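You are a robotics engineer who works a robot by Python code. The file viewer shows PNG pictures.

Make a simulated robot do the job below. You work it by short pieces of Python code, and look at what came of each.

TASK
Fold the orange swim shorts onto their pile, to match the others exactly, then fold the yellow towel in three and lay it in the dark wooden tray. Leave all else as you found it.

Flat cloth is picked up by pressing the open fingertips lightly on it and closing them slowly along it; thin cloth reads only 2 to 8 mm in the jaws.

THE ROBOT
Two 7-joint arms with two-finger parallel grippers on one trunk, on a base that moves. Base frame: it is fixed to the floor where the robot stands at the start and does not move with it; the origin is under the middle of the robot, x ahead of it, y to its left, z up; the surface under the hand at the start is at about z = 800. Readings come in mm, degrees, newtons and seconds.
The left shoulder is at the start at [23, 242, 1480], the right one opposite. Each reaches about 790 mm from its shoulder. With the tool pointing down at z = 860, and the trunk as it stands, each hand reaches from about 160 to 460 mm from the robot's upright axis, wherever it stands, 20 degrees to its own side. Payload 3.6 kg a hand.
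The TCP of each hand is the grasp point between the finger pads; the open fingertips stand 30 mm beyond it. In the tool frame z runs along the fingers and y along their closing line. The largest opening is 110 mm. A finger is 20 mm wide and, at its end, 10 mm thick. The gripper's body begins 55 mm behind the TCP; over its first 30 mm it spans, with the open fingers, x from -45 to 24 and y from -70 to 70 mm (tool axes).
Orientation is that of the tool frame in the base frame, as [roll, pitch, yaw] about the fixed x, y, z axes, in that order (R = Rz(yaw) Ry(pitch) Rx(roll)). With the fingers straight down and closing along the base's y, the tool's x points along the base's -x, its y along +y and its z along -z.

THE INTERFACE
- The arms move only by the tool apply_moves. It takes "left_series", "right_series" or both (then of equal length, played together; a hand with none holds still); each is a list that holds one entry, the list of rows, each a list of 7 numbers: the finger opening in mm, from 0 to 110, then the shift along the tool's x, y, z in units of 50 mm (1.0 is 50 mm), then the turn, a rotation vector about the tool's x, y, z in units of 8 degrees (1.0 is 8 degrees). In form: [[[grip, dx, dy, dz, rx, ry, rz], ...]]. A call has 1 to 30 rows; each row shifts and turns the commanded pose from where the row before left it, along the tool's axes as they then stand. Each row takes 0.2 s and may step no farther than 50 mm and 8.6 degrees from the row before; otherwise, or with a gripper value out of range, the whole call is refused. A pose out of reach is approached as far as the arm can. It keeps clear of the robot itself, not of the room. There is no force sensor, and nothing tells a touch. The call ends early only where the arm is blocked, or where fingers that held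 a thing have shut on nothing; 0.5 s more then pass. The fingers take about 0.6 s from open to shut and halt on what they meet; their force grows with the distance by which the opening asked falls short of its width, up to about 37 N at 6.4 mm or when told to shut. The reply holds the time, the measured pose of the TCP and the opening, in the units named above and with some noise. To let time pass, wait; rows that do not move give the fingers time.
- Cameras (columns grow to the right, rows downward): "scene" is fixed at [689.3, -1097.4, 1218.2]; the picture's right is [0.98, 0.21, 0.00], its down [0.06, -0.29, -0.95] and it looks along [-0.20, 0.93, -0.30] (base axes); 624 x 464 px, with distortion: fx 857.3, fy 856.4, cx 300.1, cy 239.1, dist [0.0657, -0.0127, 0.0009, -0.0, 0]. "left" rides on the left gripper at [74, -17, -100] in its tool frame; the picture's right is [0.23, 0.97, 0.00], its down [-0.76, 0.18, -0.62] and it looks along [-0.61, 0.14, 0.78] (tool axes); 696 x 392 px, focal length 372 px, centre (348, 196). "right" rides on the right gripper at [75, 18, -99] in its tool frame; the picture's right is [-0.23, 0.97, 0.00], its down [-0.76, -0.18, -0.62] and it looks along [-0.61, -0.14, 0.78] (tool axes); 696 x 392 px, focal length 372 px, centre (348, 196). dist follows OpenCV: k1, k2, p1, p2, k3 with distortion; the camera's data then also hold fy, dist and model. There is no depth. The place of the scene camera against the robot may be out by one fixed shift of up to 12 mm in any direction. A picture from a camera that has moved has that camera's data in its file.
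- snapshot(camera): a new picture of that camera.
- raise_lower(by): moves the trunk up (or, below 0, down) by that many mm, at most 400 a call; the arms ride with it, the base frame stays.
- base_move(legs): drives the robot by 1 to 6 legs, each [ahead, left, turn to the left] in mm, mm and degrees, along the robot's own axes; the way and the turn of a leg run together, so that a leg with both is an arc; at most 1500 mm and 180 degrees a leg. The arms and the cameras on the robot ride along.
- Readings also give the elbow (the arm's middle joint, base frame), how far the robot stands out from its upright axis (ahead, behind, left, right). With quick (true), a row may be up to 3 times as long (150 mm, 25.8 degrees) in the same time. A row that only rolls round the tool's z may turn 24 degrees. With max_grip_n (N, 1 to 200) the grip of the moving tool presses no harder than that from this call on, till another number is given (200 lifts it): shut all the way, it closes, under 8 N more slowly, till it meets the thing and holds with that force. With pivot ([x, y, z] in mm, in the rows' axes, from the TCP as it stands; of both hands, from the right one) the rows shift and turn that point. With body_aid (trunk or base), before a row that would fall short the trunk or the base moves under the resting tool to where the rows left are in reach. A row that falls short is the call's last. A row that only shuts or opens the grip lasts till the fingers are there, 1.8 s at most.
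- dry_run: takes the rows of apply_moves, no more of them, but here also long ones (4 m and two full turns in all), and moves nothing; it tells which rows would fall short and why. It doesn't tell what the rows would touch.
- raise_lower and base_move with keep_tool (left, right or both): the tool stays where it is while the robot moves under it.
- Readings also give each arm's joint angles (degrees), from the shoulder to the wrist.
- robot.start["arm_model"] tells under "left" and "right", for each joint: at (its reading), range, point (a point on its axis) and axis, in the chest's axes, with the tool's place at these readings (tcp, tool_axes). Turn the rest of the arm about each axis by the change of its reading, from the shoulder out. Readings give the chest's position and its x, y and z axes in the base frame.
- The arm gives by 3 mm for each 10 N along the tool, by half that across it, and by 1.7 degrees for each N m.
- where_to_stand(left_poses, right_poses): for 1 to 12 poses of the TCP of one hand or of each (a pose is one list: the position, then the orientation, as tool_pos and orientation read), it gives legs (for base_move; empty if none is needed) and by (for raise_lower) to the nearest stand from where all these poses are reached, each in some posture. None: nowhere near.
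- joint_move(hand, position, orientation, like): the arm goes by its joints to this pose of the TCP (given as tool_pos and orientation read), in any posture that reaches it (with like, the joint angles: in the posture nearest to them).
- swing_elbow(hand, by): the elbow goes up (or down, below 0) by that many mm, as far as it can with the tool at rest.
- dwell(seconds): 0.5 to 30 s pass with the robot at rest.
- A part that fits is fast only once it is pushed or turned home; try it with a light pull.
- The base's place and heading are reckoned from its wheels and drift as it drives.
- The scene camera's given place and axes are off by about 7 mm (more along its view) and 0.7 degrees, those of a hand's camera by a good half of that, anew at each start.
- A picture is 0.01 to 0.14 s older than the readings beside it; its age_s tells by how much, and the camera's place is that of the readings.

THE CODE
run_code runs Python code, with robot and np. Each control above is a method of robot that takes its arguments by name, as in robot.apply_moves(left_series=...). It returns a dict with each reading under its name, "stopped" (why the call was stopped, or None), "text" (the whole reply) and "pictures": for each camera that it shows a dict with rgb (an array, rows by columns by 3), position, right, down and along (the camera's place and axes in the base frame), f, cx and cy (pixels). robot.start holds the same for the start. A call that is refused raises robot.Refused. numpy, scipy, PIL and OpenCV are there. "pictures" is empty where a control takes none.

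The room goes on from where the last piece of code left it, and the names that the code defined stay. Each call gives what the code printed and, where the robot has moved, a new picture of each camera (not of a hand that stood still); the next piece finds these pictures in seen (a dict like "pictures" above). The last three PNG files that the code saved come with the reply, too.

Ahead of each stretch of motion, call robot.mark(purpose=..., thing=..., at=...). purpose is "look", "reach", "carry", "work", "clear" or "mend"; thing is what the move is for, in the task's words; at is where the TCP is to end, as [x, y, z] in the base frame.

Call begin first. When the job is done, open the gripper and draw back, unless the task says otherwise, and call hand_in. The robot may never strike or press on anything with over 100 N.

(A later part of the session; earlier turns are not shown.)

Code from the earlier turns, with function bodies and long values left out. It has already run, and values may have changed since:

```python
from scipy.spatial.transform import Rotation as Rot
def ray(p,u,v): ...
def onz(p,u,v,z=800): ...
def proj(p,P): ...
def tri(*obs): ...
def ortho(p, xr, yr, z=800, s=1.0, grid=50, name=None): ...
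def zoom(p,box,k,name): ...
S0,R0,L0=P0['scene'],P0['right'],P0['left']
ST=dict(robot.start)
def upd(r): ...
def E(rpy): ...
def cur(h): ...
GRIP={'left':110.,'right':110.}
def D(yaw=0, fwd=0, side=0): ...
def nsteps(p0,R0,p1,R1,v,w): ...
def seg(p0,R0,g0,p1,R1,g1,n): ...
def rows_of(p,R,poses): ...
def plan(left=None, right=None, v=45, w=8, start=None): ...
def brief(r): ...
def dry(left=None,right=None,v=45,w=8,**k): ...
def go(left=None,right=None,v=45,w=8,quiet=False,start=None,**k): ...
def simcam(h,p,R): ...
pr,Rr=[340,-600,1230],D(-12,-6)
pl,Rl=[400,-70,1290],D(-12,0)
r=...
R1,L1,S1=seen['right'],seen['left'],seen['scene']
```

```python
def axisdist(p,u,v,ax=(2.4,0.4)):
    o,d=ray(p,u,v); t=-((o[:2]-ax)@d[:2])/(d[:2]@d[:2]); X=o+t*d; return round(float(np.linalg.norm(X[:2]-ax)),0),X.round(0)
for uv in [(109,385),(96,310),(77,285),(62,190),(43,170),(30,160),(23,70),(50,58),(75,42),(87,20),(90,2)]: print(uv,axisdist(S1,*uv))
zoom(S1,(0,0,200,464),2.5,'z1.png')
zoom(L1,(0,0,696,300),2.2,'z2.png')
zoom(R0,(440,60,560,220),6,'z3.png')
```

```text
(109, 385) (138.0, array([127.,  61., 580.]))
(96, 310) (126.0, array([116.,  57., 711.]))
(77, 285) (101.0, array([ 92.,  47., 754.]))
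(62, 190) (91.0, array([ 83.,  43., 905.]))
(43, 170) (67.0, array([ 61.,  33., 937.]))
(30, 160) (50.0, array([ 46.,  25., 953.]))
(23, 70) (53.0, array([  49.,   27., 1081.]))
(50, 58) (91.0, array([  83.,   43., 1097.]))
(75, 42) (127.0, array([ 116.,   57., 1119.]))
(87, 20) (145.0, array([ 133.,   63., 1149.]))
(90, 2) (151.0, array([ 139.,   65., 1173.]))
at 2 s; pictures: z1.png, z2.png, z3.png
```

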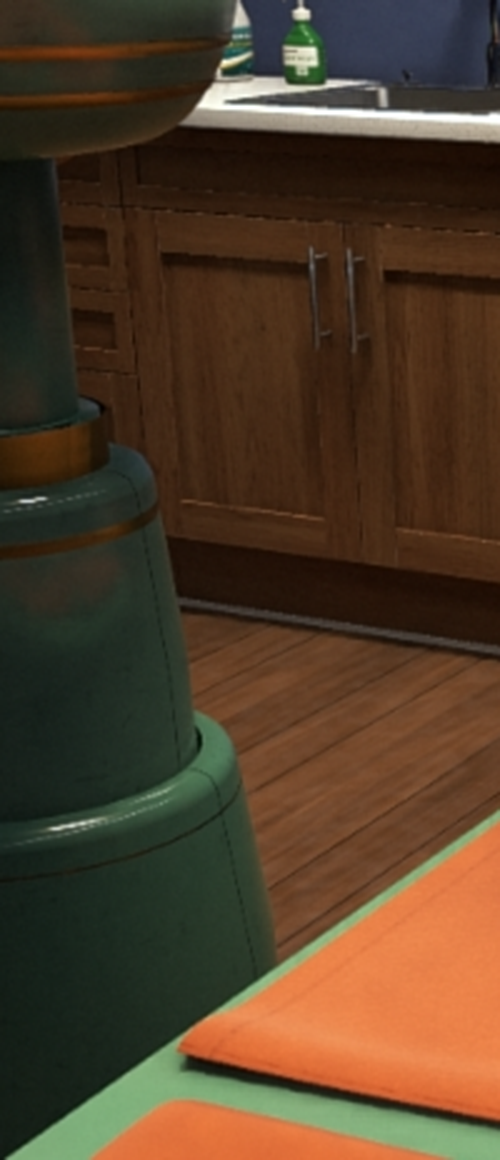

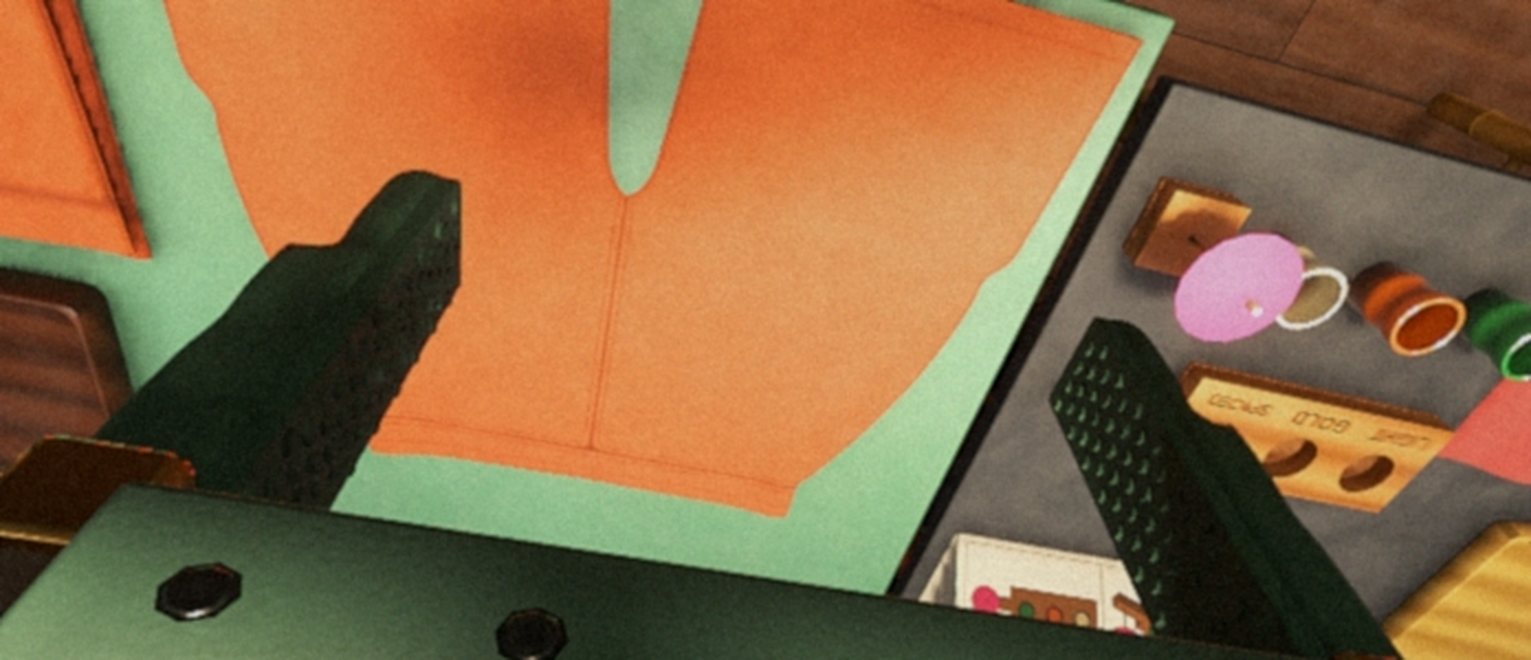

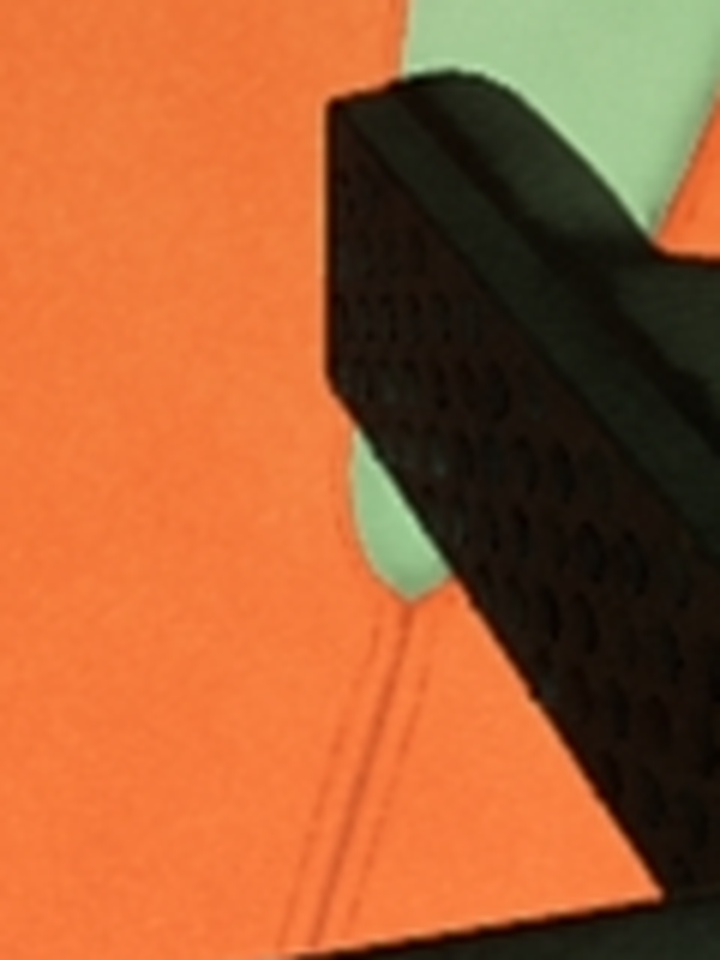

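```python
A=np.radians(-12.0); Uax=np.array([np.cos(A),np.sin(A),0]); Wax=np.array([-np.sin(A),np.cos(A),0])
def uw(P): P=np.asarray(P,float); return np.array([P@Uax,P@Wax,P[2]]).round(1)
def T(u,w,z): return u*Uax+w*Wax+np.array([0,0,z])
def show(n,*o): X,e=tri(*o); print(n,X,e,'uw',uw(X))
show('crotch',(R0,508.3,160.2),(L1,285.3,88.5))
show('left hem',(L0,453,261),(L1,518.5,19))
show('table corner',(L0,475,250),(L1,533.5,9))
show('pile wb right',(R0,50,270.5),(R1,350.5,202.5))
show('pile wb left',(R1,465.8,175),(L1,63,116))
show('pile low wb left',(R0,207,257),(L1,68,117))
show('right notch',(R0,235,165),(L1,96,44))
for n,p,u,v in [('wbL',L1,356.5,235),('wbR',L1,170,205.5),('wbC',L1,269.5,203),('tbl far',L1,404,270)]: print(n,uw(onz(p,u,v,803)))
zoom(S1,(40,400,200,464),8,'z1.png')
zoom(L0,(0,40,160,200),6,'z2.png')
zoom(L1,(0,0,140,220),5,'z3.png')
```

```text
crotch [ 569.6 -168.7  793.3] [3.1, 3.1] uw [592.2 -46.6 793.3]
left hem [453.8 179.2 808.1] [0.2, 0.2] uw [406.6 269.6 808.1]
table corner [441.9 199.4 800.6] [0.9, 0.9] uw [390.8 286.9 800.6]
pile wb right [ 586.1 -721.3  826.4] [0.4, 0.4] uw [ 723.3 -583.7  826.4]
pile wb left [ 612.5 -535.2  827.6] [0.9, 0.9] uw [ 710.4 -396.2  827.6]
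pile low wb left [ 623.5 -539.   809.1] [3.3, 3.3] uw [ 721.9 -397.6  809.1]
right notch [ 501.8 -446.4  807.7] [1.7, 1.7] uw [ 583.6 -332.3  807.7]
wbL [890.2 148.6 803. ]
wbR [ 895.7 -246.5  803. ]
wbC [842.1 -47.5 803. ]
tbl far [978.  288.3 803. ]
at 2 s; pictures: z1.png, z2.png, z3.png
```

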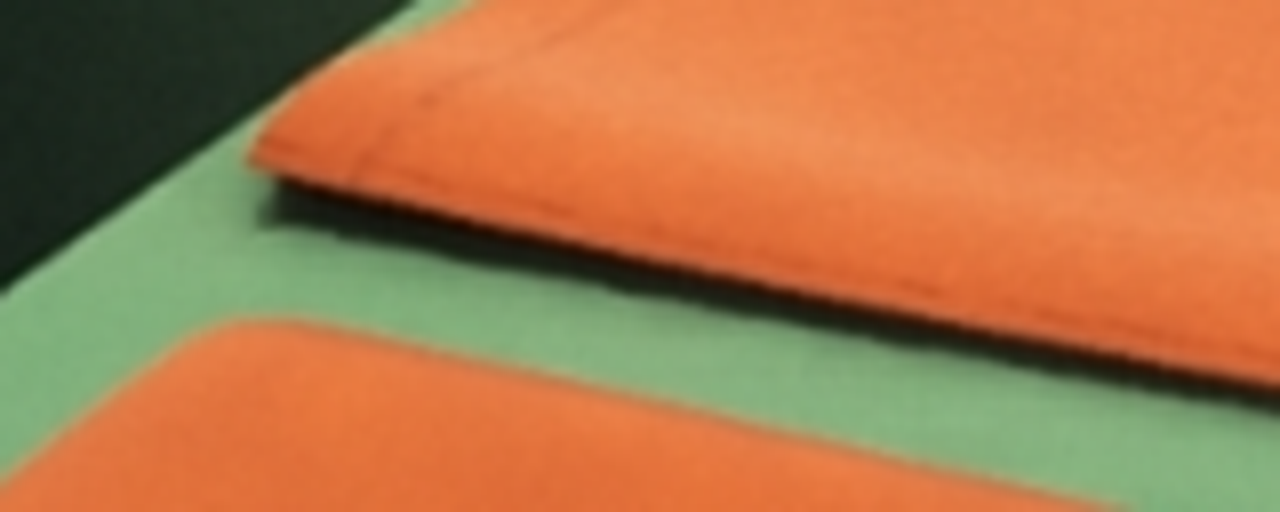

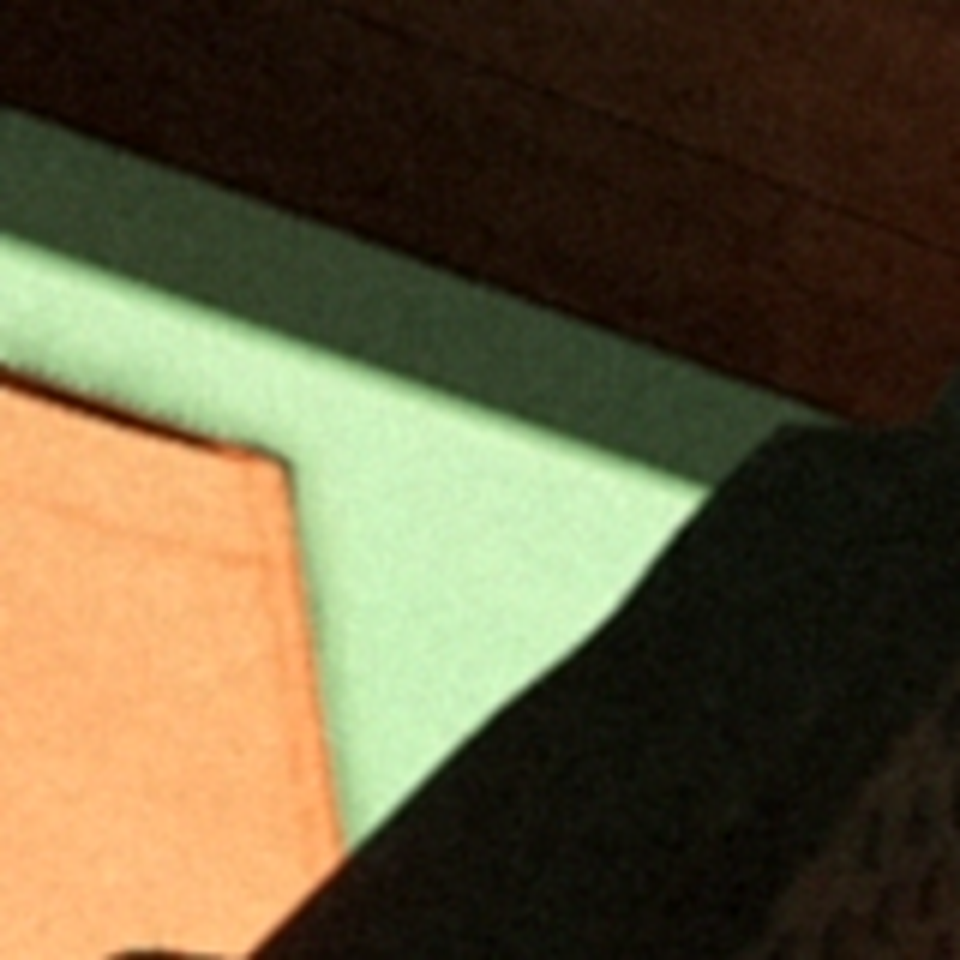

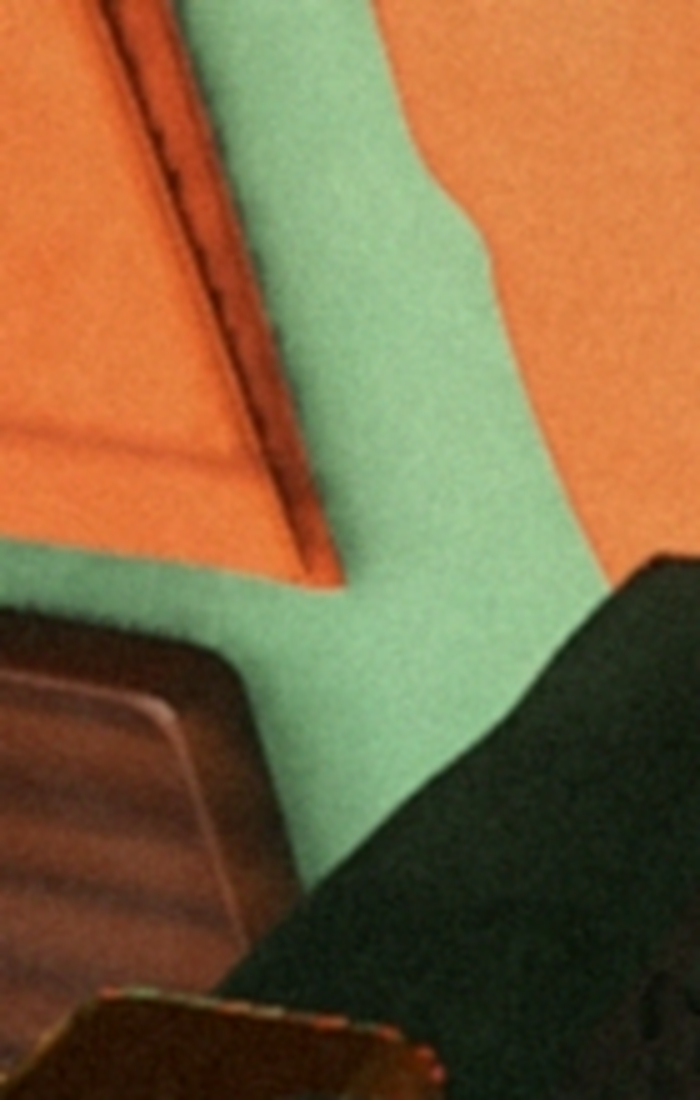

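```python
from scipy.optimize import least_squares
AM=robot.start['arm_model']
def rodr(a,t):
    x,y,z=a;c=np.cos(t);s_=np.sin(t);C=1-c
    return np.array([[c+x*x*C,x*y*C-z*s_,x*z*C+y*s_],[y*x*C+z*s_,c+y*y*C,y*z*C-x*s_],[z*x*C-y*s_,z*y*C+x*s_,c+z*z*C]])
MM={h:dict(at=np.array(m['at']),ax=np.array(m['axis'])/np.linalg.norm(m['axis'],axis=1)[:,None],pt=np.array(m['point']),tcp=np.array(m['tcp']),R=Rot.from_matrix(np.array(m['tool_axes']).T).as_matrix(),rg=np.array(m['range'])) for h,m in AM.items()}
def fk(h,q):
    m=MM[h];R=np.eye(3);t=np.zeros(3);pts=[];axs=[]
    for i in range(7):
        pts.append(R@m['pt'][i]+t);axs.append(R@m['ax'][i])
        Ri=rodr(m['ax'][i],np.radians(q[i]-m['at'][i])); t=t+R@(m['pt'][i]-Ri@m['pt'][i]); R=R@Ri
    return R@m['tcp']+t,R@m['R'],np.array(pts),np.array(axs)
for h in('left','right'):
    p,R,pts,_=fk(h,ST[h+'_joint angles']); print(h,(np.array(ST['chest axes']).T@p+ST['chest position']).round(1),ST[h+'_tool_pos'])
def chestclear(p,R,pts):
    S=np.array([pts[3],(pts[3]+pts[5])/2,pts[5],p-R[:,2]*100,p+R@np.array([75,0,-100]),(pts[1]+pts[3]*2)/3]); rad=np.array([50,45,55,70,30,45])
    dz=np.clip(S[:,2],-250,100)-S[:,2]
    return np.sqrt(S[:,0]**2+S[:,1]**2+dz**2)-155-rad
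def ik(h,p,R,q0,reg=0.02):
    R=R.as_matrix() if isinstance(R,Rot) else R; rg=MM[h]['rg']
    def f(q):
        P,Q,pts,_=fk(h,q); M=Q@R.T
        return np.concatenate([P-p,200*Rot.from_matrix(M).as_rotvec(),reg*(q-q0),np.minimum(chestclear(P,Q,pts),0)])
    r=least_squares(f,np.clip(q0,rg[:,0]+4,rg[:,1]-4),bounds=(rg[:,0]+3,rg[:,1]-3),max_nfev=40,xtol=1e-3,ftol=1e-3)
    return r.x,float(np.linalg.norm(np.r_[r.fun[:6],r.fun[13:]]))
def DT(yaw=0,fwd=0,side=0): return D(yaw-12,fwd,side)
def tochest(P,R,st):
    # st=(u,w,heading rel. to table,shoulder z)
    Z=Rot.from_euler('z',st[2]-12,degrees=True); return Z.inv().apply(np.array(P)-T(st[0],st[1],st[3])),Z.inv()*R
show('parasol tip',(L1,572,141),(S1,415.3,149.5)); show('parasol pole foot',(L1,541,109.5),(S1,413.5,214))
for n,u,v in [('par',536,140),('par',592,118),('par',575,107),('par',552,155)]: print(n,uw(onz(L1,u,v,900)))
```

```text
left [ 399.   -70.1 1290.4] [399.6, -69.9, 1289.7]
right [ 339.7 -599.2 1230.5] [339.9, -599.4, 1230.5]
parasol tip [582.2 245.1 944.7] [5.5, 5.5] uw [518.5 360.8 944.7]
parasol pole foot [584.2 245.4 839.8] [4.6, 4.6] uw [520.4 361.5 839.8]
par [542.2 338.4 900. ]
par [490.9 397.9 900. ]
par [481.4 363.6 900. ]
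par [560.5 376.9 900. ]
at 2 s; pictures: none, as the robot has not moved
```

```python
import time, itertools
WC=-47
def foldposes(t,fwdW=25,endtilt=45,uh=432,uW=858):
    # fingertip points on an arc about the centre line, t from 0 to 1
    out={}
    for h,u,r,fw in(('left',uh,290,8),('right',uW,172,fwdW)):
        a=np.pi*t; tip=T(u,WC+r*np.cos(a),803+0.75*r*np.sin(a)+30*t)
        R=DT(0,fw,endtilt*t**1.5); out[h]=(tip-R.apply([0,0,30]),R)
    return out
q0={h:np.array(robot.start[h+'_joint angles']) for h in('left','right')}
t0=time.time()
for th in(0,20,40):
  for zs in(1200,):
    for t in(0,0.25,0.5,0.75,1):
        fp=foldposes(t); line=''
        for w0 in range(-500,301,100):
            es=[ik(h,*tochest(*fp[h],(205,w0,th,zs)),q0[h])[1] for h in('left','right')]
            line+=' %4d:%3.0f/%-3.0f'%(w0,*es)
        print(th,zs,t,line)
print(time.time()-t0)
```

```text
0 1200 0  -500:  0/490 -400:  0/410 -300:  0/331 -200:  0/255 -100:  0/182    0:  4/113  100:  1/56   200: 28/8    300: 24/0  
0 1200 0.25  -500:  0/438 -400:  0/357 -300:  0/278 -200: 91/201 -100:121/126    0:115/60   100:111/6    200: 27/0    300:  1/0  
0 1200 0.5  -500: 14/337 -400: 74/257 -300:135/178 -200:152/102 -100:165/33     0: 19/0    100: 30/0    200:100/0    300:171/0  
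0 1200 0.75  -500: 87/246 -400:112/169 -300:150/93  -200:168/14  -100: 69/0      0:140/0    100:211/0    200:284/0    300:360/27 
0 1200 1  -500: 60/234 -400:102/164 -300: 30/10  -200: 91/0   -100:164/0      0:237/0    100:309/17   200:383/48   300:461/87 
20 1200 0  -500:  0/397 -400:  0/315 -300:  0/234 -200:  0/156 -100:  0/101    0:  0/49   100:  0/1    200: 28/0    300: 24/0  
20 1200 0.25  -500:  0/337 -400:  0/253 -300:  0/173 -200: 74/108 -100: 86/51     0: 92/0    100: 29/0    200: 27/0    300: 60/0  
20 1200 0.5  -500: 52/225 -400: 85/128 -300:114/80  -200:135/25  -100: 33/0      0: 29/0    100: 89/0    200:161/0    300:237/0  
20 1200 0.75  -500: 69/84  -400:110/40  -300:146/11  -200: 63/0   -100:132/0      0:203/0    100:276/0    200:349/0    300:423/0  
20 1200 1  -500: 62/28  -400: 99/16  -300: 79/8   -200:143/0   -100:214/0      0:284/0    100:356/0    200:430/8    300:507/52 
40 1200 0  -500: 47/270 -400:  0/201 -300:  0/142 -200:  0/91  -100:  0/46     0:  0/2    100:  0/0    200: 28/0    300: 34/0  
40 1200 0.25  -500:  0/209 -400:  0/148 -300: 38/96  -200: 61/45  -100: 75/0      0:  0/0    100: 29/0    200: 54/0    300:117/0  
40 1200 0.5  -500: 52/110 -400: 78/62  -300:103/20  -200:125/0   -100: 33/0      0: 78/0    100:144/0    200:216/0    300:299/0  
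40 1200 0.75  -500: 65/17  -400:105/10  -300: 51/0   -200:118/0   -100:188/0      0:257/0    100:323/0    200:280/0    300:340/0  
40 1200 1  -500: 56/9   -400: 60/0   -300:123/0   -200:191/0   -100:257/0      0:236/0    100:295/0    200:358/0    300:425/44 
4.803325176239014
at 2 s; pictures: none, as the robot has not moved
```

```python
def dry_long(seqs,start=None):
    # seqs: hand -> list of (p,R) in the present base frame; one long row each
    ser={}
    for h,L in seqs.items():
        p,R=cur(h); ser[h+'_series']=[rows_of(p,R,[(np.array(a,float),b,40) for a,b in L])]
    return robot.dry_run(**ser)
ch=np.array([3.4,0,1480.])
for z in(-370,-150):
  for yaw in(0,-90):
    L=[(ch+[380,0,z],D(yaw))]+[(ch+[x,0,z],D(yaw)) for x in range(320,140,-20)]
    r=dry_long({'left':L}); print(z,yaw,r['text'][:700]); print()
```

```text
-370 0 left hand would fall short: row 7, 8, 9, 10 (row 7: the arm would meet the robot's body; short by 8.0 mm and 0.0 degrees; the last pose is in reach with the trunk moved by 150.0 mm; with body_aid the robot looks for a place from which the rows are in reach)

-370 -90 left hand would fall short: row 8, 9, 10 (row 8: the arm would meet the robot's body; short by 11.0 mm and 0.0 degrees; the last pose is in reach with the trunk moved by 150.0 mm; with body_aid the robot looks for a place from which the rows are in reach)

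-150 0 left hand would fall short: row 6, 7, 8, 9, 10 (row 6: the arm would meet the robot's body; short by 11.0 mm and 0.0 degrees; no clear posture reaches the last pose from here; it does with the base -71.0 mm ahead and 71.0 to the left; with body_aid the robot looks for a place from which the rows are in reach)

-150 -90 left hand would fall short: row 7, 8, 9, 10 (row 7: the arm would meet the robot's body; short by 18.0 mm and 0.0 degrees; the last pose is in reach with the trunk moved by -400.0 mm; with body_aid the robot looks for a place from which the rows are in reach)
at 2 s; pictures: scene
```

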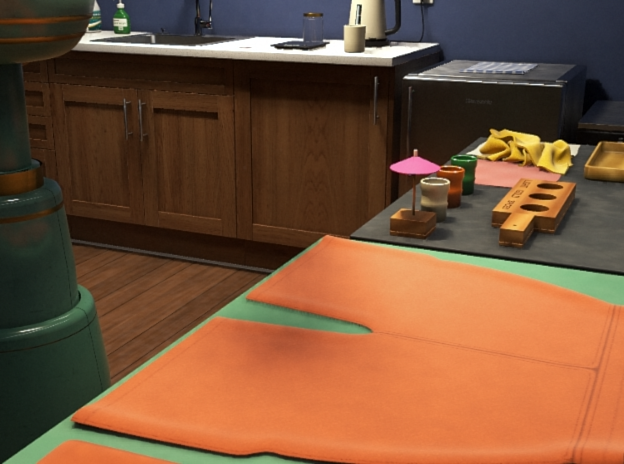

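```python
def chestclear(p,R,pts):
    S=np.array([pts[3],(pts[3]+pts[5])/2,pts[5],p-R[:,2]*100,p+R@np.array([75,0,-100]),(pts[1]+pts[3]*2)/3]); rad=np.array([50,45,55,70,30,45])
    dz=np.clip(S[:,2],-250,100)-S[:,2]
    return np.sqrt(S[:,0]**2+S[:,1]**2+dz**2)-143-rad
SEED={'left':[np.array(x,float) for x in([1.6,-2.8,-36.5,86.7,32.9,-108.2,70.9],[73.8,-3.2,-69.6,82.8,122.7,-138.5,120.7],[60,20,-60,70,100,-120,90],[70,30,-80,60,60,-80,60])],
      'right':[np.array(x,float) for x in([13.6,-8.1,19.3,92,122.6,127,114.8],[18.7,56.1,12.5,80,154,164,100],[70,0,60,40,90,120,110],[70,20,70,40,60,80,110])]}
def ikb(h,p,R):
    best=None
    for s_ in SEED[h]:
        q,e=ik(h,p,R,s_,0.005)
        if best is None or e<best[1]: best=(q,e)
        if e<1: break
    return best
def pose(u,w,z,R): return T(u,w,z)-R.apply([0,0,30]),R
for zs in(1150,1250):
 for u0 in(170,210):
  for th in(25,40,55):
    print('zs',zs,'u0',u0,'th',th)
    line='  start'
    for w0 in range(-100,151,50):
        st=(u0,w0,th,zs)
        line+=' %4d:%3.0f/%-3.0f'%(w0,ikb('left',*tochest(*pose(435,245,803,DT(0,5,0)),st))[1],ikb('right',*tochest(*pose(860,128,807,DT(0,25,0)),st))[1])
    print(line); line='  end  '
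    for w0 in range(-600,-349,50):
        st=(u0,w0,th,zs)
        line+=' %4d:%3.0f/%-3.0f'%(w0,ikb('left',*tochest(*pose(435,-325,835,DT(0,5,30)),st))[1],ikb('right',*tochest(*pose(860,-210,835,DT(0,25,30)),st))[1])
    print(line)
```

```text
zs 1150 u0 170 th 25
  start -100:  0/85   -50:  0/58     0:  0/32    50:  0/7    100:  0/0    150:  0/0  
  end   -600:  0/107 -550:  0/75  -500:  0/47  -450:  0/21  -400:  0/0   -350: 11/0  
zs 1150 u0 170 th 40
  start -100:  0/40   -50:  0/16     0:  0/0     50:  0/0    100:  0/0    150:  0/0  
  end   -600:  0/55  -550:  0/29  -500:  0/5   -450:  0/0   -400: 17/0   -350: 50/0  
zs 1150 u0 170 th 55
  start -100:  0/6    -50:  0/0      0:  0/0     50:  0/0    100:  0/0    150:  0/0  
  end   -600:  0/16  -550:  0/0   -500:  0/0   -450: 22/0   -400: 51/0   -350: 85/0  
zs 1150 u0 210 th 25
  start -100:  0/78   -50:  0/51     0:  0/24    50:  0/0    100:  0/0    150:  3/0  
  end   -600:  0/96  -550:  0/66  -500:  0/42  -450: 14/28  -400: 22/27  -350: 23/6  
zs 1150 u0 210 th 40
  start -100:  0/36   -50:  0/12     0:  0/0     50:  0/0    100:  0/0    150:  3/0  
  end   -600:  0/41  -550:  0/17  -500:  0/5   -450: 14/5   -400: 26/0   -350: 53/0  
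zs 1150 u0 210 th 55
  start -100:  0/1    -50:  0/0      0:  0/0     50:  0/0    100:  0/0    150:  3/0  
  end   -600:  0/7   -550:  0/0   -500:  0/0   -450: 17/1   -400: 48/0   -350: 82/0  
zs 1250 u0 170 th 25
  start -100:  0/99   -50:  0/74     0:  0/50    50:  0/28   100:  0/6    150:  0/0  
  end   -600:  0/127 -550:  0/94  -500:  0/65  -450:  0/39  -400:  0/14  -350:  1/0  
zs 1250 u0 170 th 40
  start -100:  0/57   -50:  0/34     0:  0/13    50:  0/0    100:  0/0    150:  0/0  
  end   -600:  0/73  -550:  0/44  -500:  0/17  -450:  0/0   -400:  4/0   -350: 38/0  
zs 1250 u0 170 th 55
  start -100:  0/24   -50:  0/3      0:  0/0     50:  0/0    100:  0/0    150:  0/0  
  end   -600:  0/26  -550:  0/0   -500:  0/0   -450: 12/0   -400: 43/0   -350: 74/0  
zs 1250 u0 210 th 25
  start -100:  0/90   -50:  0/70     0:  0/46    50:  0/24   100:  0/2    150:  0/0  
  end   -600:  0/109 -550:  0/76  -500:  0/45  -450:  7/17  -400: 15/2   -350: 12/4  
zs 1250 u0 210 th 40
  start -100:  0/50   -50:  0/34     0:  0/13    50:  0/0    100:  0/0    150:  0/0  
  end   -600:  0/54  -550:  0/26  -500:  0/0   -450:  7/0   -400: 15/0   -350: 38/0  
zs 1250 u0 210 th 55
  start -100:  0/17   -50:  0/2      0:  0/0     50:  0/0    100:  0/0    150:  0/0  
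  end   -600:  0/12  -550:  0/0   -500:  0/0   -450:  7/0   -400: 38/0   -350: 71/0
at 2 s; pictures: none, as the robot has not moved
```

```python
print('leg foot',uw(onz(L0,370,33,0)),'leg2',uw(onz(L0,399,63,0)),'leg3',uw(onz(L0,608,170,0)))
for z in(300,500,600): print(z,uw(onz(L0,398,205,z)))
def leg_to(u,w,th):
    x,y,hd=ST['robot x, y, heading']; d=Rot.from_euler('z',-hd,degrees=True).apply(T(u,w,0)-[x,y,0])[:2]; a=np.radians(th-12-hd)
    if abs(a)>1e-4: d=np.linalg.solve(np.array([[np.sin(a),-(1-np.cos(a))],[1-np.cos(a),np.sin(a)]])/a,d)
    return [round(float(d[0]),1),round(float(d[1]),1),round(float(np.degrees(a)),1)]
def stand(): x,y,hd=ST['robot x, y, heading']; return uw([x,y,0])[:2],hd+12
print(leg_to(175,10,46))
for st in[(175,10,46,1190),(175,-480,46,1190),(175,-440,36,1190)]:
    print(st,[ikb(h,*tochest(*pose(*a),st))[1].__round__(1) for h,a in(('left',(435,245,803,DT(0,5,0))),('right',(860,128,807,DT(0,25,0))),('left',(435,-325,835,DT(0,5,30))),('right',(860,-210,835,DT(0,25,30))))])
```

```text
leg foot [435.5 234.3   0. ] leg2 [472.5 344.5   0. ] leg3 [ 489.2 1174.     0. ]
300 [720.5 447.4 300. ]
500 [581.6 344.7 500. ]
600 [512.1 293.4 600. ]
[158.0, -76.6, 34.2]
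(175, 10, 46, 1190) [0.0, 0.0, 297.9, 0.0]
(175, -480, 46, 1190) [70.2, 244.3, 0.0, 0.4]
(175, -440, 36, 1190) [17.0, 252.2, 0.0, 0.0]
at 2 s; pictures: none, as the robot has not moved
```

```python
robot.mark(purpose='reach',thing='orange swim shorts',at=list(T(435,245,833).round()))
r=upd(robot.base_move(legs=[leg_to(175,10,46)])); brief(r); print(stand()); print(r['text'][:300])
print(uw(cur('left')[0]),uw(cur('right')[0]))
```

```text
t 4.9 stopped None
  left [535.3, 145.1, 1290.6] [180.0, 0.0, -156.8] gap 109.9 elbow [319.1, 320.1, 1401.1] q [73.8, -3.1, -69.5, 82.8, 122.6, -138.5, 120.5]
  right [791.7, -322.6, 1230.2] [-179.8, -6.0, -156.7] gap 109.9 elbow [542.7, -380.0, 1327.9] q [18.9, 56.0, 12.4, 79.8, 153.9, 164.1, 100.4]
  base [167.1, -26.6, 35.1] chest [170.4, -26.0, 1479.6] travel [-593.0, 170.0] out [460.0, 300.0, 300.0, 670.0]
(array([169. ,   8.7]), 47.1)
t: 4.9
left_tool_pos: [535.3, 145.1, 1290.6]
left_orientation: [180.0, 0.0, -156.8]
left_finger_gap: 109.9
left_joint angles: [73.8, -3.1, -69.5, 82.8, 122.6, -138.5, 120.5]
left_elbow: [319.1, 320.1, 1401.1]
right_tool_pos: [791.7, -322.6, 1230.2]
right_orientation: [-179.8, -6.0, -156.7]
right_fin
[ 493.4  253.2 1290.6] [ 841.5 -150.9 1230.2]
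at 5 s; pictures: scene, right, left
```

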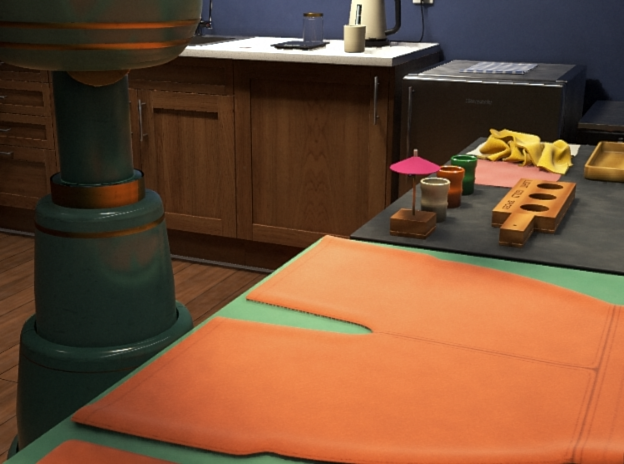

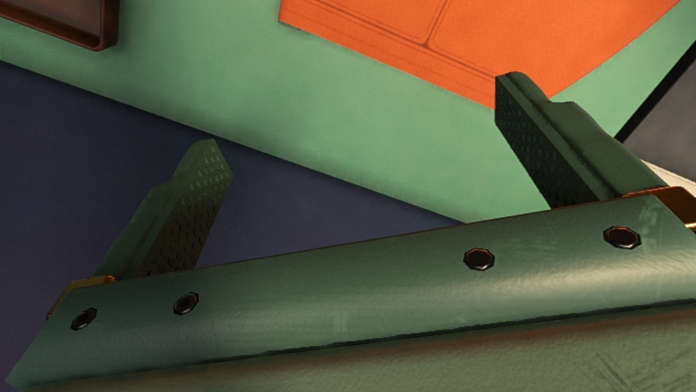

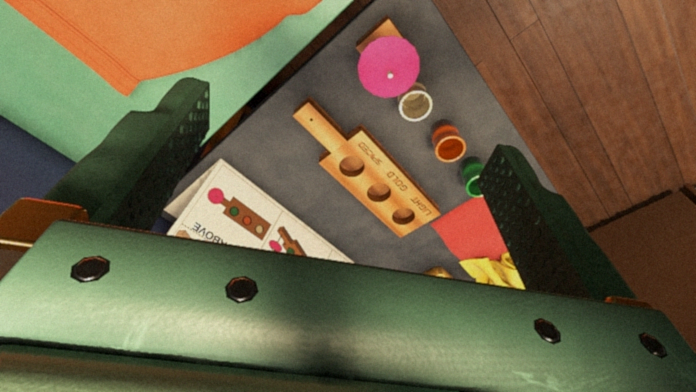

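```python
R2,L2,S2=seen['right'],seen['left'],seen['scene']
print('wbR',uw(onz(R2,279,21,808)),'wbC',uw(onz(R2,427,47,810)),'wbL',uw(onz(L2,130,96,808)))
print('tray far-left',uw(onz(R2,104,50,850)),uw(onz(R2,117,44,800)),'table back',uw(onz(R2,0,61,800)),uw(onz(R2,460,220,800)))
show('parasol tip',(L1,572,141),(L2,390,75.5)); show('wbL',(L1,356.5,235),(L2,130,96)); show('wbC',(L1,269.5,203),(R2,427,47))
r=upd(robot.raise_lower(by=-290)); brief(r)
```

```text
wbR [ 883.9 -244.4  808. ] wbC [838. -52. 810.] wbL [880.6 147.5 808. ]
tray far-left [ 993.1 -434.6  850. ] [ 999.7 -444.8  800. ] table back [1089.1 -600.   800. ] [1072.2  144.9  800. ]
parasol tip [578.4 243.  942. ] [1.2, 1.2] uw [515.2 357.9 942. ]
wbL [891.4 -39.3 811.3] [1.8, 1.8] uw [880.1 146.9 811.3]
wbC [ 810.8 -222.5  804.9] [1.9, 1.9] uw [839.3 -49.1 804.9]
t 9.1 stopped None
  left [536.8, 145.7, 1000.9] [179.9, 0.0, -156.8] gap 109.9 elbow [356.0, 368.0, 1232.8] q [107.6, 0.5, -98.7, 93.9, 128.3, -97.1, 109.6]
  right [792.4, -322.4, 940.1] [-179.8, -6.3, -156.7] gap 109.9 elbow [547.0, -390.9, 1036.9] q [9.1, 59.0, 25.0, 89.9, 161.2, 164.3, 103.4]
  base [166.9, -26.6, 35.1] chest [212.1, 3.1, 1189.3] travel [-303.0, 460.0] out [460.0, 300.0, 300.0, 670.0]
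at 9 s; pictures: scene, right, left
```

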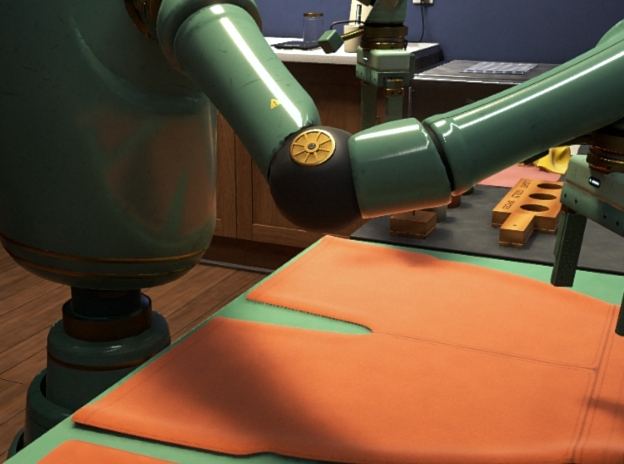

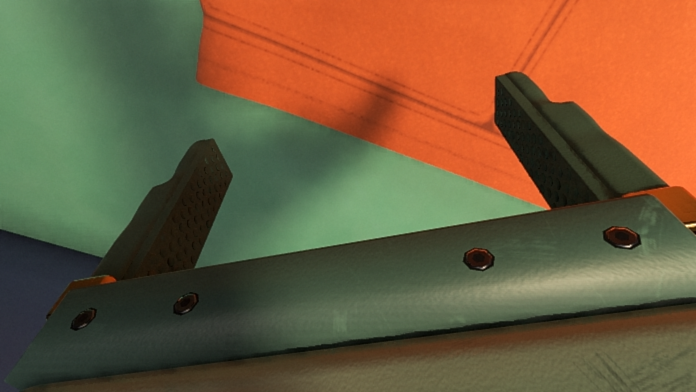

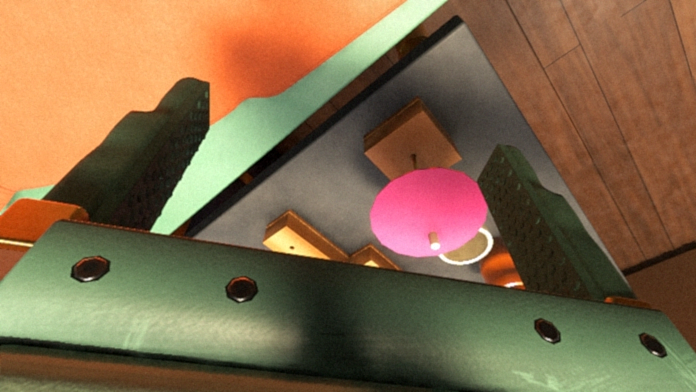

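```python
R3,L3,S3=seen['right'],seen['left'],seen['scene']
print(ST['chest axes'])
show('wbR',(R2,279,21),(R3,197,82)); print(uw(onz(R3,197,82,808)))
def dry2(L=None,Rr=None,v=45,w=8):
    rows,poses=plan(L,Rr,v,w); n=len(next(iter(rows.values())))
    if n>30:
        ser={}
        for h,W in(('left',L),('right',Rr)):
            if W: ser[h+'_series']=[rows_of(*cur(h),[(np.array(x[0],float),x[1],40) for x in W])]
        r=robot.dry_run(**ser); print('long rows:',r['text']); return r
    return dry(L,Rr,v,w)
def WP(u,w,z,R,g=None,n=1): return (T(u,w,z)-R.apply([0,0,30]),R,g,n)
for sh,tl in((470,30),(500,30),(470,20)):
    L=[WP(435,245,870,DT(0,5,0),50),WP(435,245,803,DT(0,5,0)),WP(435,150,970,DT(0,5,10)),WP(435,150+sh-250,970,DT(0,5,10)),WP(435,-220+sh,930,DT(0,5,tl*.7)),WP(435,-316+sh,835,DT(0,5,tl))]
    Rr=[WP(862,130,870,DT(0,25,0),50),WP(862,130,807,DT(0,25,0)),WP(862,75,880,DT(0,25,10)),WP(862,75+sh-250,880,DT(0,25,10)),WP(862,-185+sh,860,DT(0,25,25)),WP(862,-201+sh,835,DT(0,25,35))]
    dry2(L,Rr,v=10)
```

```text
[[0.8094, 0.5689, -0.1455], [-0.575, 0.8181, 0.0003], [0.1192, 0.0834, 0.9894]]
wbR [ 814.  -424.6  801.7] [1.1, 1.1] uw [ 884.5 -246.1  801.7]
[ 881.2 -245.   808. ]
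long rows: left hand would fall short: row 3, 4, 5, 6 (row 3: the arm would meet the robot's body; short by 70.0 mm and 3.0 degrees; the last pose is in reach with the trunk moved by 50.0 mm; with body_aid the robot looks for a place from which the rows are in reach)
long rows: left hand would fall short: row 3, 4, 5, 6 (row 3: the arm would meet the robot's body; short by 70.0 mm and 3.0 degrees; another posture of the arm reaches the last pose; with body_aid the robot looks for a place from which the rows are in reach)
right hand would fall short: row 4, 5 (row 4: joint 2, 7 at its end (1 is at the shoulder); short by 30.0 mm and 0.0 degrees; another posture of the arm reaches the last pose; with body_aid the robot looks for a place from which the rows are in reach)
long rows: left hand would fall short: row 3, 4, 5, 6 (row 3: the arm would meet the robot's body; short by 70.0 mm and 3.0 degrees; another posture of the arm reaches the last pose; with body_aid the robot looks for a place from which the rows are in reach)
at 9 s; pictures: scene
```

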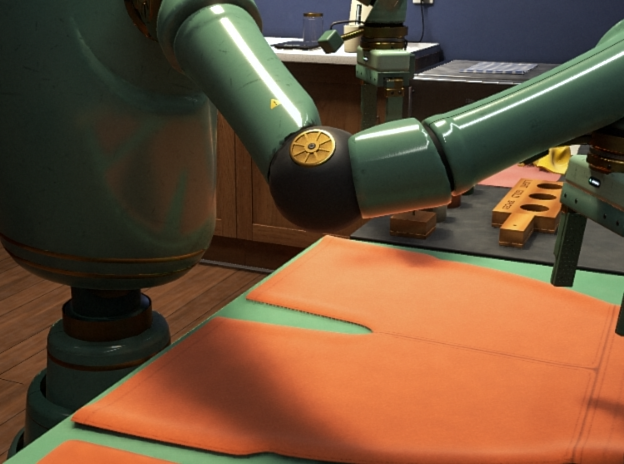

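```python
import re
def sh(t): return re.sub(r'; with body_aid the robot looks for a place from which the rows are in reach','',t)
def dl(h,W):
    r=robot.dry_run(**{h+'_series':[rows_of(*cur(h),[(np.array(x[0],float),x[1],40) for x in W])]}); return sh(r['text'])
for uh in(440,455):
  for R1_ in ((0,0,0),(0,-10,0),(-20,-10,0),(0,-20,0)):
    L=[WP(uh,245,870,DT(0,0,0),50),WP(uh,245,803,DT(0,0,0)),WP(uh,220,890,DT(*R1_)),WP(uh,160,970,DT(*R1_)),WP(uh-0,160+200,970,DT(*R1_)),WP(uh,-220+470,930,DT(0,-5,15)),WP(uh,-316+470,835,DT(0,-5,30))]
    print(uh,R1_,dl('left',L))
for yaw in(0,10,20):
    Rr=[WP(862,130,870,DT(0,25,0),50),WP(862,130,807,DT(0,25,0)),WP(862,80,875,DT(yaw,25,15)),WP(862,80+200,875,DT(yaw,25,15)),WP(862,-201+470,835,DT(yaw/2,25,35))]
    print(yaw,dl('right',Rr))
```

```text
440 (0, 0, 0) every row is in reach
440 (0, -10, 0) every row is in reach
440 (-20, -10, 0) every row is in reach
440 (0, -20, 0) every row is in reach
455 (0, 0, 0) left hand would fall short: row 7 (row 7: joint 2, 6 at its end (1 is at the shoulder); short by 9.0 mm and 1.0 degrees; no clear posture reaches the last pose from here; it does with the base -100.0 mm ahead and 0.0 to the left; it does with the tool turned by [-15.0, 2.0, 1.0] degrees about the base axes)
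455 (0, -10, 0) left hand would fall short: row 7 (row 7: joint 2, 6 at its end (1 is at the shoulder); short by 9.0 mm and 1.0 degrees; no clear posture reaches the last pose from here; it does with the base -100.0 mm ahead and 0.0 to the left; it does with the tool turned by [-15.0, 2.0, 1.0] degrees about the base axes)
455 (-20, -10, 0) left hand would fall short: row 7 (row 7: joint 2, 6 at its end (1 is at the shoulder); short by 9.0 mm and 1.0 degrees; no clear posture reaches the last pose from here; it does with the base -100.0 mm ahead and 0.0 to the left; it does with the tool turned by [-15.0, 2.0, 1.0] degrees about the base axes)
455 (0, -20, 0) left hand would fall short: row 7 (row 7: joint 2, 6 at its end (1 is at the shoulder); short by 9.0 mm and 1.0 degrees; no clear posture reaches the last pose from here; it does with the base -100.0 mm ahead and 0.0 to the left; it does with the tool turned by [-15.0, 2.0, 1.0] degrees about the base axes)
0 every row is in reach
10 every row is in reach
20 every row is in reach
at 9 s; pictures: scene
```

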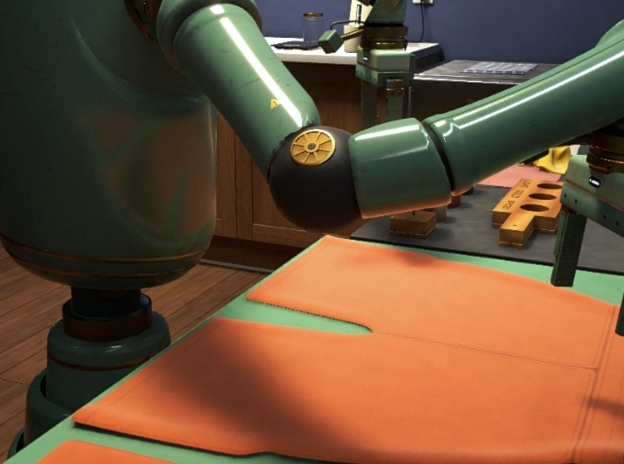

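```python
RL=DT(-6,6,0); RR=DT(0,22,0)
L=[WP(432,243,872,RL,56)]; Rr=[WP(850,127,865,RR,56)]
r=dry(L,Rr,v=40)
if 'every row' in r['text']:
    robot.mark(purpose='reach',thing='orange swim shorts',at=list(T(432,245,833).round()))
    r=go(L,Rr,v=40)
```

```text
8 rows: every row is in reach
t 11.1 stopped None
  left [469.2, 149.0, 900.7] [-179.8, 5.9, 161.9] gap 55.9 elbow [325.9, 412.1, 1141.1] q [91.0, 10.2, -101.8, 113.3, 100.9, -92.2, 80.0]
  right [847.4, -49.2, 894.4] [-180.0, 22.1, 167.8] gap 55.9 elbow [536.9, -119.0, 932.0] q [37.9, 7.0, 13.7, 94.1, 118.6, 132.7, 157.7]
  base [166.9, -26.6, 35.1] chest [211.9, 3.2, 1189.4] travel [-303.0, 460.0] out [590.0, 300.0, 330.0, 450.0]
  err left [-0.9  0.2 -1.1] 0.3
  err right [0.6 1.  1.6] 0.2
at 11 s; pictures: scene, right, left
```

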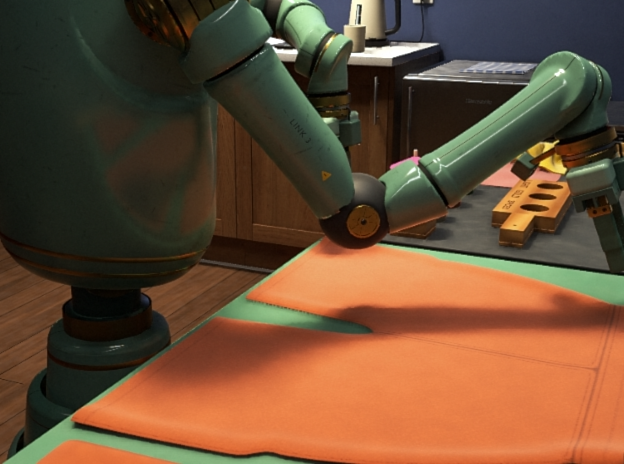

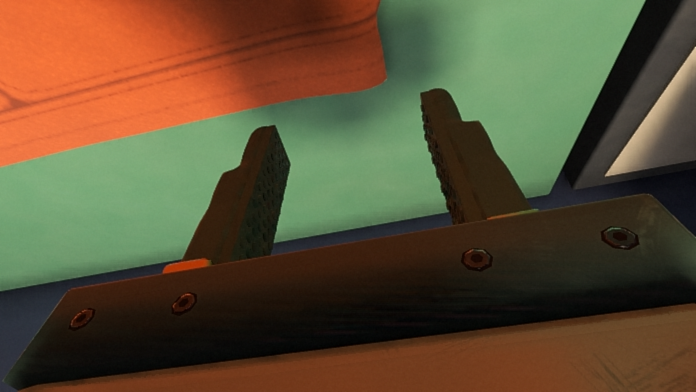

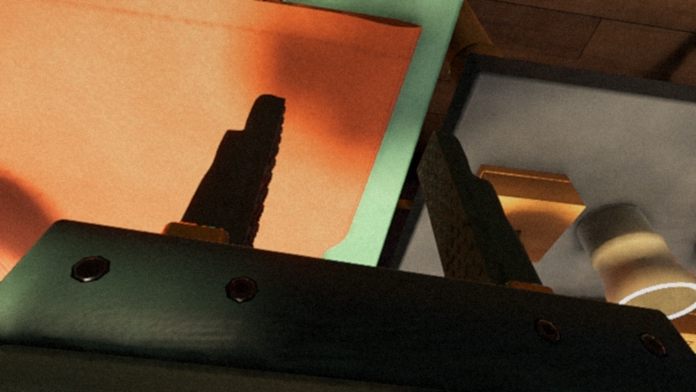

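```python
R4,L4,S4=seen['right'],seen['left'],seen['scene']
for z in(803,808): print(z,'wbL',uw(onz(R4,386,78,z)),'wb seam',uw(onz(R4,377,14,z)),'hem',uw(onz(L4,421,27,z)),'edge',uw(onz(L4,397,98,z)),'tbl',uw(onz(L4,440,70,800)))
show('hem',(L4,421,27),(L1,518.5,19)); show('hem',(L4,421,27),(L0,453,261));show('wbL',(R4,386,78),(L2,130,96))
def CH(): return np.array(ST['chest position']),np.array(ST['chest axes']).T
def ikz(h,p,R,q0,ez,dchest=np.zeros(3)):
    c,Cx=CH(); c=c+dchest; pc=Cx.T@(np.array(p)-c); Rc=Cx.T@R.as_matrix(); rg=MM[h]['rg']
    def f(q):
        P,Q,pts,_=fk(h,q)
        return np.concatenate([P-pc,200*Rot.from_matrix(Q@Rc.T).as_rotvec(),[0.2*((Cx@pts[3]+c)[2]-ez)],0.003*(q-q0)])
    r=least_squares(f,np.clip(q0,rg[:,0]+1,rg[:,1]-1),bounds=(rg[:,0],rg[:,1]),max_nfev=60)
    return r.x,np.linalg.norm(r.fun[:6]),uw(Cx@fk(h,r.x)[2][3]+c)
for wp in (WP(850,127,865,RR),WP(862,130,807,RR),WP(862,280,875,DT(0,22,15)),WP(862,269,835,DT(0,22,35))):
    q=np.array(ST['right_joint angles'])
    for ez in(930,980,1030,1080,1130):
        q,e,el=ikz('right',wp[0],wp[1],q,ez); print(ez,q.round(),round(e,1),el)
    print()
```

```text
803 wbL [880.8 147.7 803. ] wb seam [841.7 148.6 803. ] hem [407.  274.2 803. ] edge [446.8 270.9 803. ] tbl [428.7 290.8 800. ]
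808 wbL [876.  147.6 808. ] wb seam [838.1 148.4 808. ] hem [405.3 273.2 808. ] edge [444.1 269.9 808. ] tbl [428.7 290.8 800. ]
hem [456.5 184.  798.2] [0.5, 0.5] uw [408.3 274.9 798.2]
hem [455.5 182.1 805.2] [1.7, 1.7] uw [407.7 272.8 805.2]
wbL [902.4 -41.5 792.8] [1.0, 1.0] uw [891.3 147.  792.8]
930 [ 38.   8.  13.  94. 119. 133. 158.] 0.0 [551.1  -7.3 931.4]
980 [ 36.  21.  -1.  94. 135. 135. 172.] 1.7 [590.6 -62.  944. ]
1030 [ 37.  22.  -1.  93. 136. 135. 172.] 4.0 [594.2 -63.2 946.7]
1080 [ 37.  23.  -2.  93. 136. 136. 172.] 6.3 [597.9 -64.4 949.5]
1130 [ 38.  24.  -3.  92. 137. 137. 172.] 8.7 [601.5 -65.6 952.5]

930 [ 38.  -2.  25.  85. 122. 111. 163.] 0.0 [522.   25.8 930. ]
980 [ 52. -18.  53.  85. 108.  94. 151.] 0.0 [492.3 112.2 980. ]
1030 [ 61. -23.  68.  85. 103.  84. 148.] 1.4 [ 492.3  142.4 1016.9]
1080 [ 66. -23.  74.  83. 100.  80. 147.] 7.0 [ 501.2  150.4 1034.9]
1130 [ 91. -23. 113.  85.  91.  51. 144.] 1.0 [ 525.8  178.5 1138.7]

930 [ 55. -12.  30.  74. 122. 102. 172.] 4.7 [523.  109.5 994.1]
980 [ 56. -14.  33.  73. 121. 100. 172.] 1.7 [ 521.   115.9 1000.1]
1030 [ 63. -21.  48.  73. 112.  92. 167.] 0.0 [ 505.   145.8 1030. ]
1080 [ 68. -23.  57.  71. 108.  88. 166.] 2.8 [ 503.4  157.6 1049.3]
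1130 [ 70. -23.  61.  70. 105.  87. 165.] 7.2 [ 508.   161.1 1060.1]

930 [ 46. -12.  38.  81. 151.  88. 172.] 1.2 [502.8  79.1 954.8]
980 [ 52. -18.  51.  81. 143.  87. 163.] 0.0 [493.8 111.5 980. ]
1030 [ 61. -23.  67.  80. 136.  83. 154.] 1.3 [ 492.4  142.7 1017.4]
1080 [ 66. -23.  74.  78. 133.  82. 150.] 7.0 [ 501.2  150.5 1035.1]
1130 [ 91. -23. 114.  80. 122.  65. 132.] 0.7 [ 525.2  178.2 1135.9]
at 11 s; pictures: none, as the robot has not moved
```

```python
Z180=Rot.from_euler('z',180,degrees=True)
for name,fl,f in(('upright',Rot.identity(),0),('fwd8',Rot.identity(),8),('flipped',Z180,10)):
  print(name)
  for wp in (WP(860,130,804,DT(0,f,0)*fl),WP(860,80,875,DT(0,f,20)*fl),WP(860,280,875,DT(0,f,25)*fl),WP(860,269,835,DT(0,f,40)*fl)):
    q=np.array(ST['right_joint angles'])
    if name=='flipped': q[6]-=180
    for ez in(980,1030,1100):
        q,e,el=ikz('right',wp[0],wp[1],q,ez); print('  ',ez,q.round(),round(e,1),el)
    print()
```

```text
upright
   980 [ 51.   8.  26.  62. 120. 132. 152.] 0.0 [593.1  27.  980. ]
   1030 [ 66.  -7.  63.  62.  92. 113. 144.] 0.0 [ 571.8  104.4 1030. ]
   1100 [ 83. -10.  95.  62.  73.  90. 146.] 0.0 [ 580.8  135.4 1100. ]

   980 [ 37.  30.  17.  83. 164. 140. 160.] 0.6 [ 619.3 -104.8  966. ]
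   1030 [ 37.  31.  16.  83. 164. 140. 160.] 2.6 [ 621.3 -104.6  968.2]
   1100 [ 38.  31.  15.  82. 164. 141. 160.] 5.5 [ 624.3 -104.2  971.2]

   980 [ 59.   7.  19.  57. 152. 117. 172.] 2.2 [ 606.6   53.7 1014.7]
   1030 [ 64.  -0.  35.  56. 136. 117. 163.] 0.0 [ 593.    84.4 1030. ]
   1100 [ 81. -11.  79.  56. 101. 103. 150.] 0.0 [ 575.7  139.2 1100. ]

   980 [ 53.   4.  34.  60. 164. 106. 164.] 0.1 [584.4  41.4 981.5]
   1030 [ 66.  -7.  67.  60. 132. 107. 145.] 0.0 [ 572.8  103.5 1030. ]
   1100 [ 83.  -9. 101.  60. 108.  96. 134.] 0.0 [ 587.1  130.3 1100. ]

fwd8
   980 [ 53.  -6.  44.  73. 106. 117. 148.] 0.0 [547.8  77.6 980. ]
   1030 [ 66. -14.  68.  73.  93. 101. 145.] 0.0 [ 540.1  127.4 1030. ]
   1100 [ 83. -17.  96.  73.  81.  80. 146.] 0.0 [ 551.8  155.1 1100. ]

   980 [ 32.  28.  18.  92. 164. 133. 167.] 1.2 [ 600.5 -110.   948.7]
   1030 [ 32.  28.  18.  91. 164. 134. 167.] 3.1 [ 602.7 -110.2  950.6]
   1100 [ 33.  29.  17.  91. 164. 134. 167.] 5.8 [ 605.7 -110.4  953.3]

   980 [ 56.   1.  24.  67. 144. 113. 172.] 0.8 [576.3  68.2 995.2]
   1030 [ 64. -11.  48.  67. 123. 109. 159.] 0.0 [ 551.2  120.1 1030. ]
   1100 [ 81. -19.  81.  67. 103.  94. 150.] 0.0 [ 542.6  160.5 1100. ]

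   980 [ 53.  -7.  47.  70. 151. 103. 159.] 0.0 [544.9  80.  980. ]
   1030 [ 66. -14.  72.  70. 132. 100. 144.] 0.0 [ 541.3  126.6 1030. ]
   1100 [ 83. -15. 101.  70. 116.  89. 133.] 0.0 [ 558.   151.3 1100. ]

flipped
   980 [ 53.  -8.  46.  75. 106. 114. -32.] 0.0 [539.   84.7 980. ]
   1030 [ 66. -16.  69.  75.  94.  98. -35.] 0.0 [ 532.6  131.9 1030. ]
   1100 [ 82. -18.  97.  75.  82.  77. -34.] 0.0 [ 545.1  159.  1100. ]

   980 [ 54.  -4.  55.  94. 107. 140. -61.] 0.0 [557.3  69.3 980. ]
   1030 [ 66. -11.  71.  94.  99. 127. -66.] 0.0 [ 558.3  115.  1030. ]
   1100 [ 82. -13.  90.  94.  93. 110. -68.] 0.0 [ 568.6  144.3 1100. ]

   980 [ 52.   9.   9.  69. 159. 110.   4.] 0.2 [593.9  32.3 984.2]
   1030 [ 64. -13.  50.  69. 122. 106. -21.] 0.0 [ 542.3  126.  1030. ]
   1100 [ 81. -20.  82.  69. 104.  91. -30.] 0.0 [ 534.9  164.6 1100. ]

   980 [ 53.  -9.  49.  72. 149. 101. -22.] 0.0 [536.5  86.5 980. ]
   1030 [ 66. -16.  73.  72. 133.  98. -36.] 0.0 [ 533.9  131.1 1030. ]
   1100 [ 83. -17. 101.  72. 118.  87. -47.] 0.0 [ 551.2  155.5 1100. ]
at 11 s; pictures: none, as the robot has not moved
```

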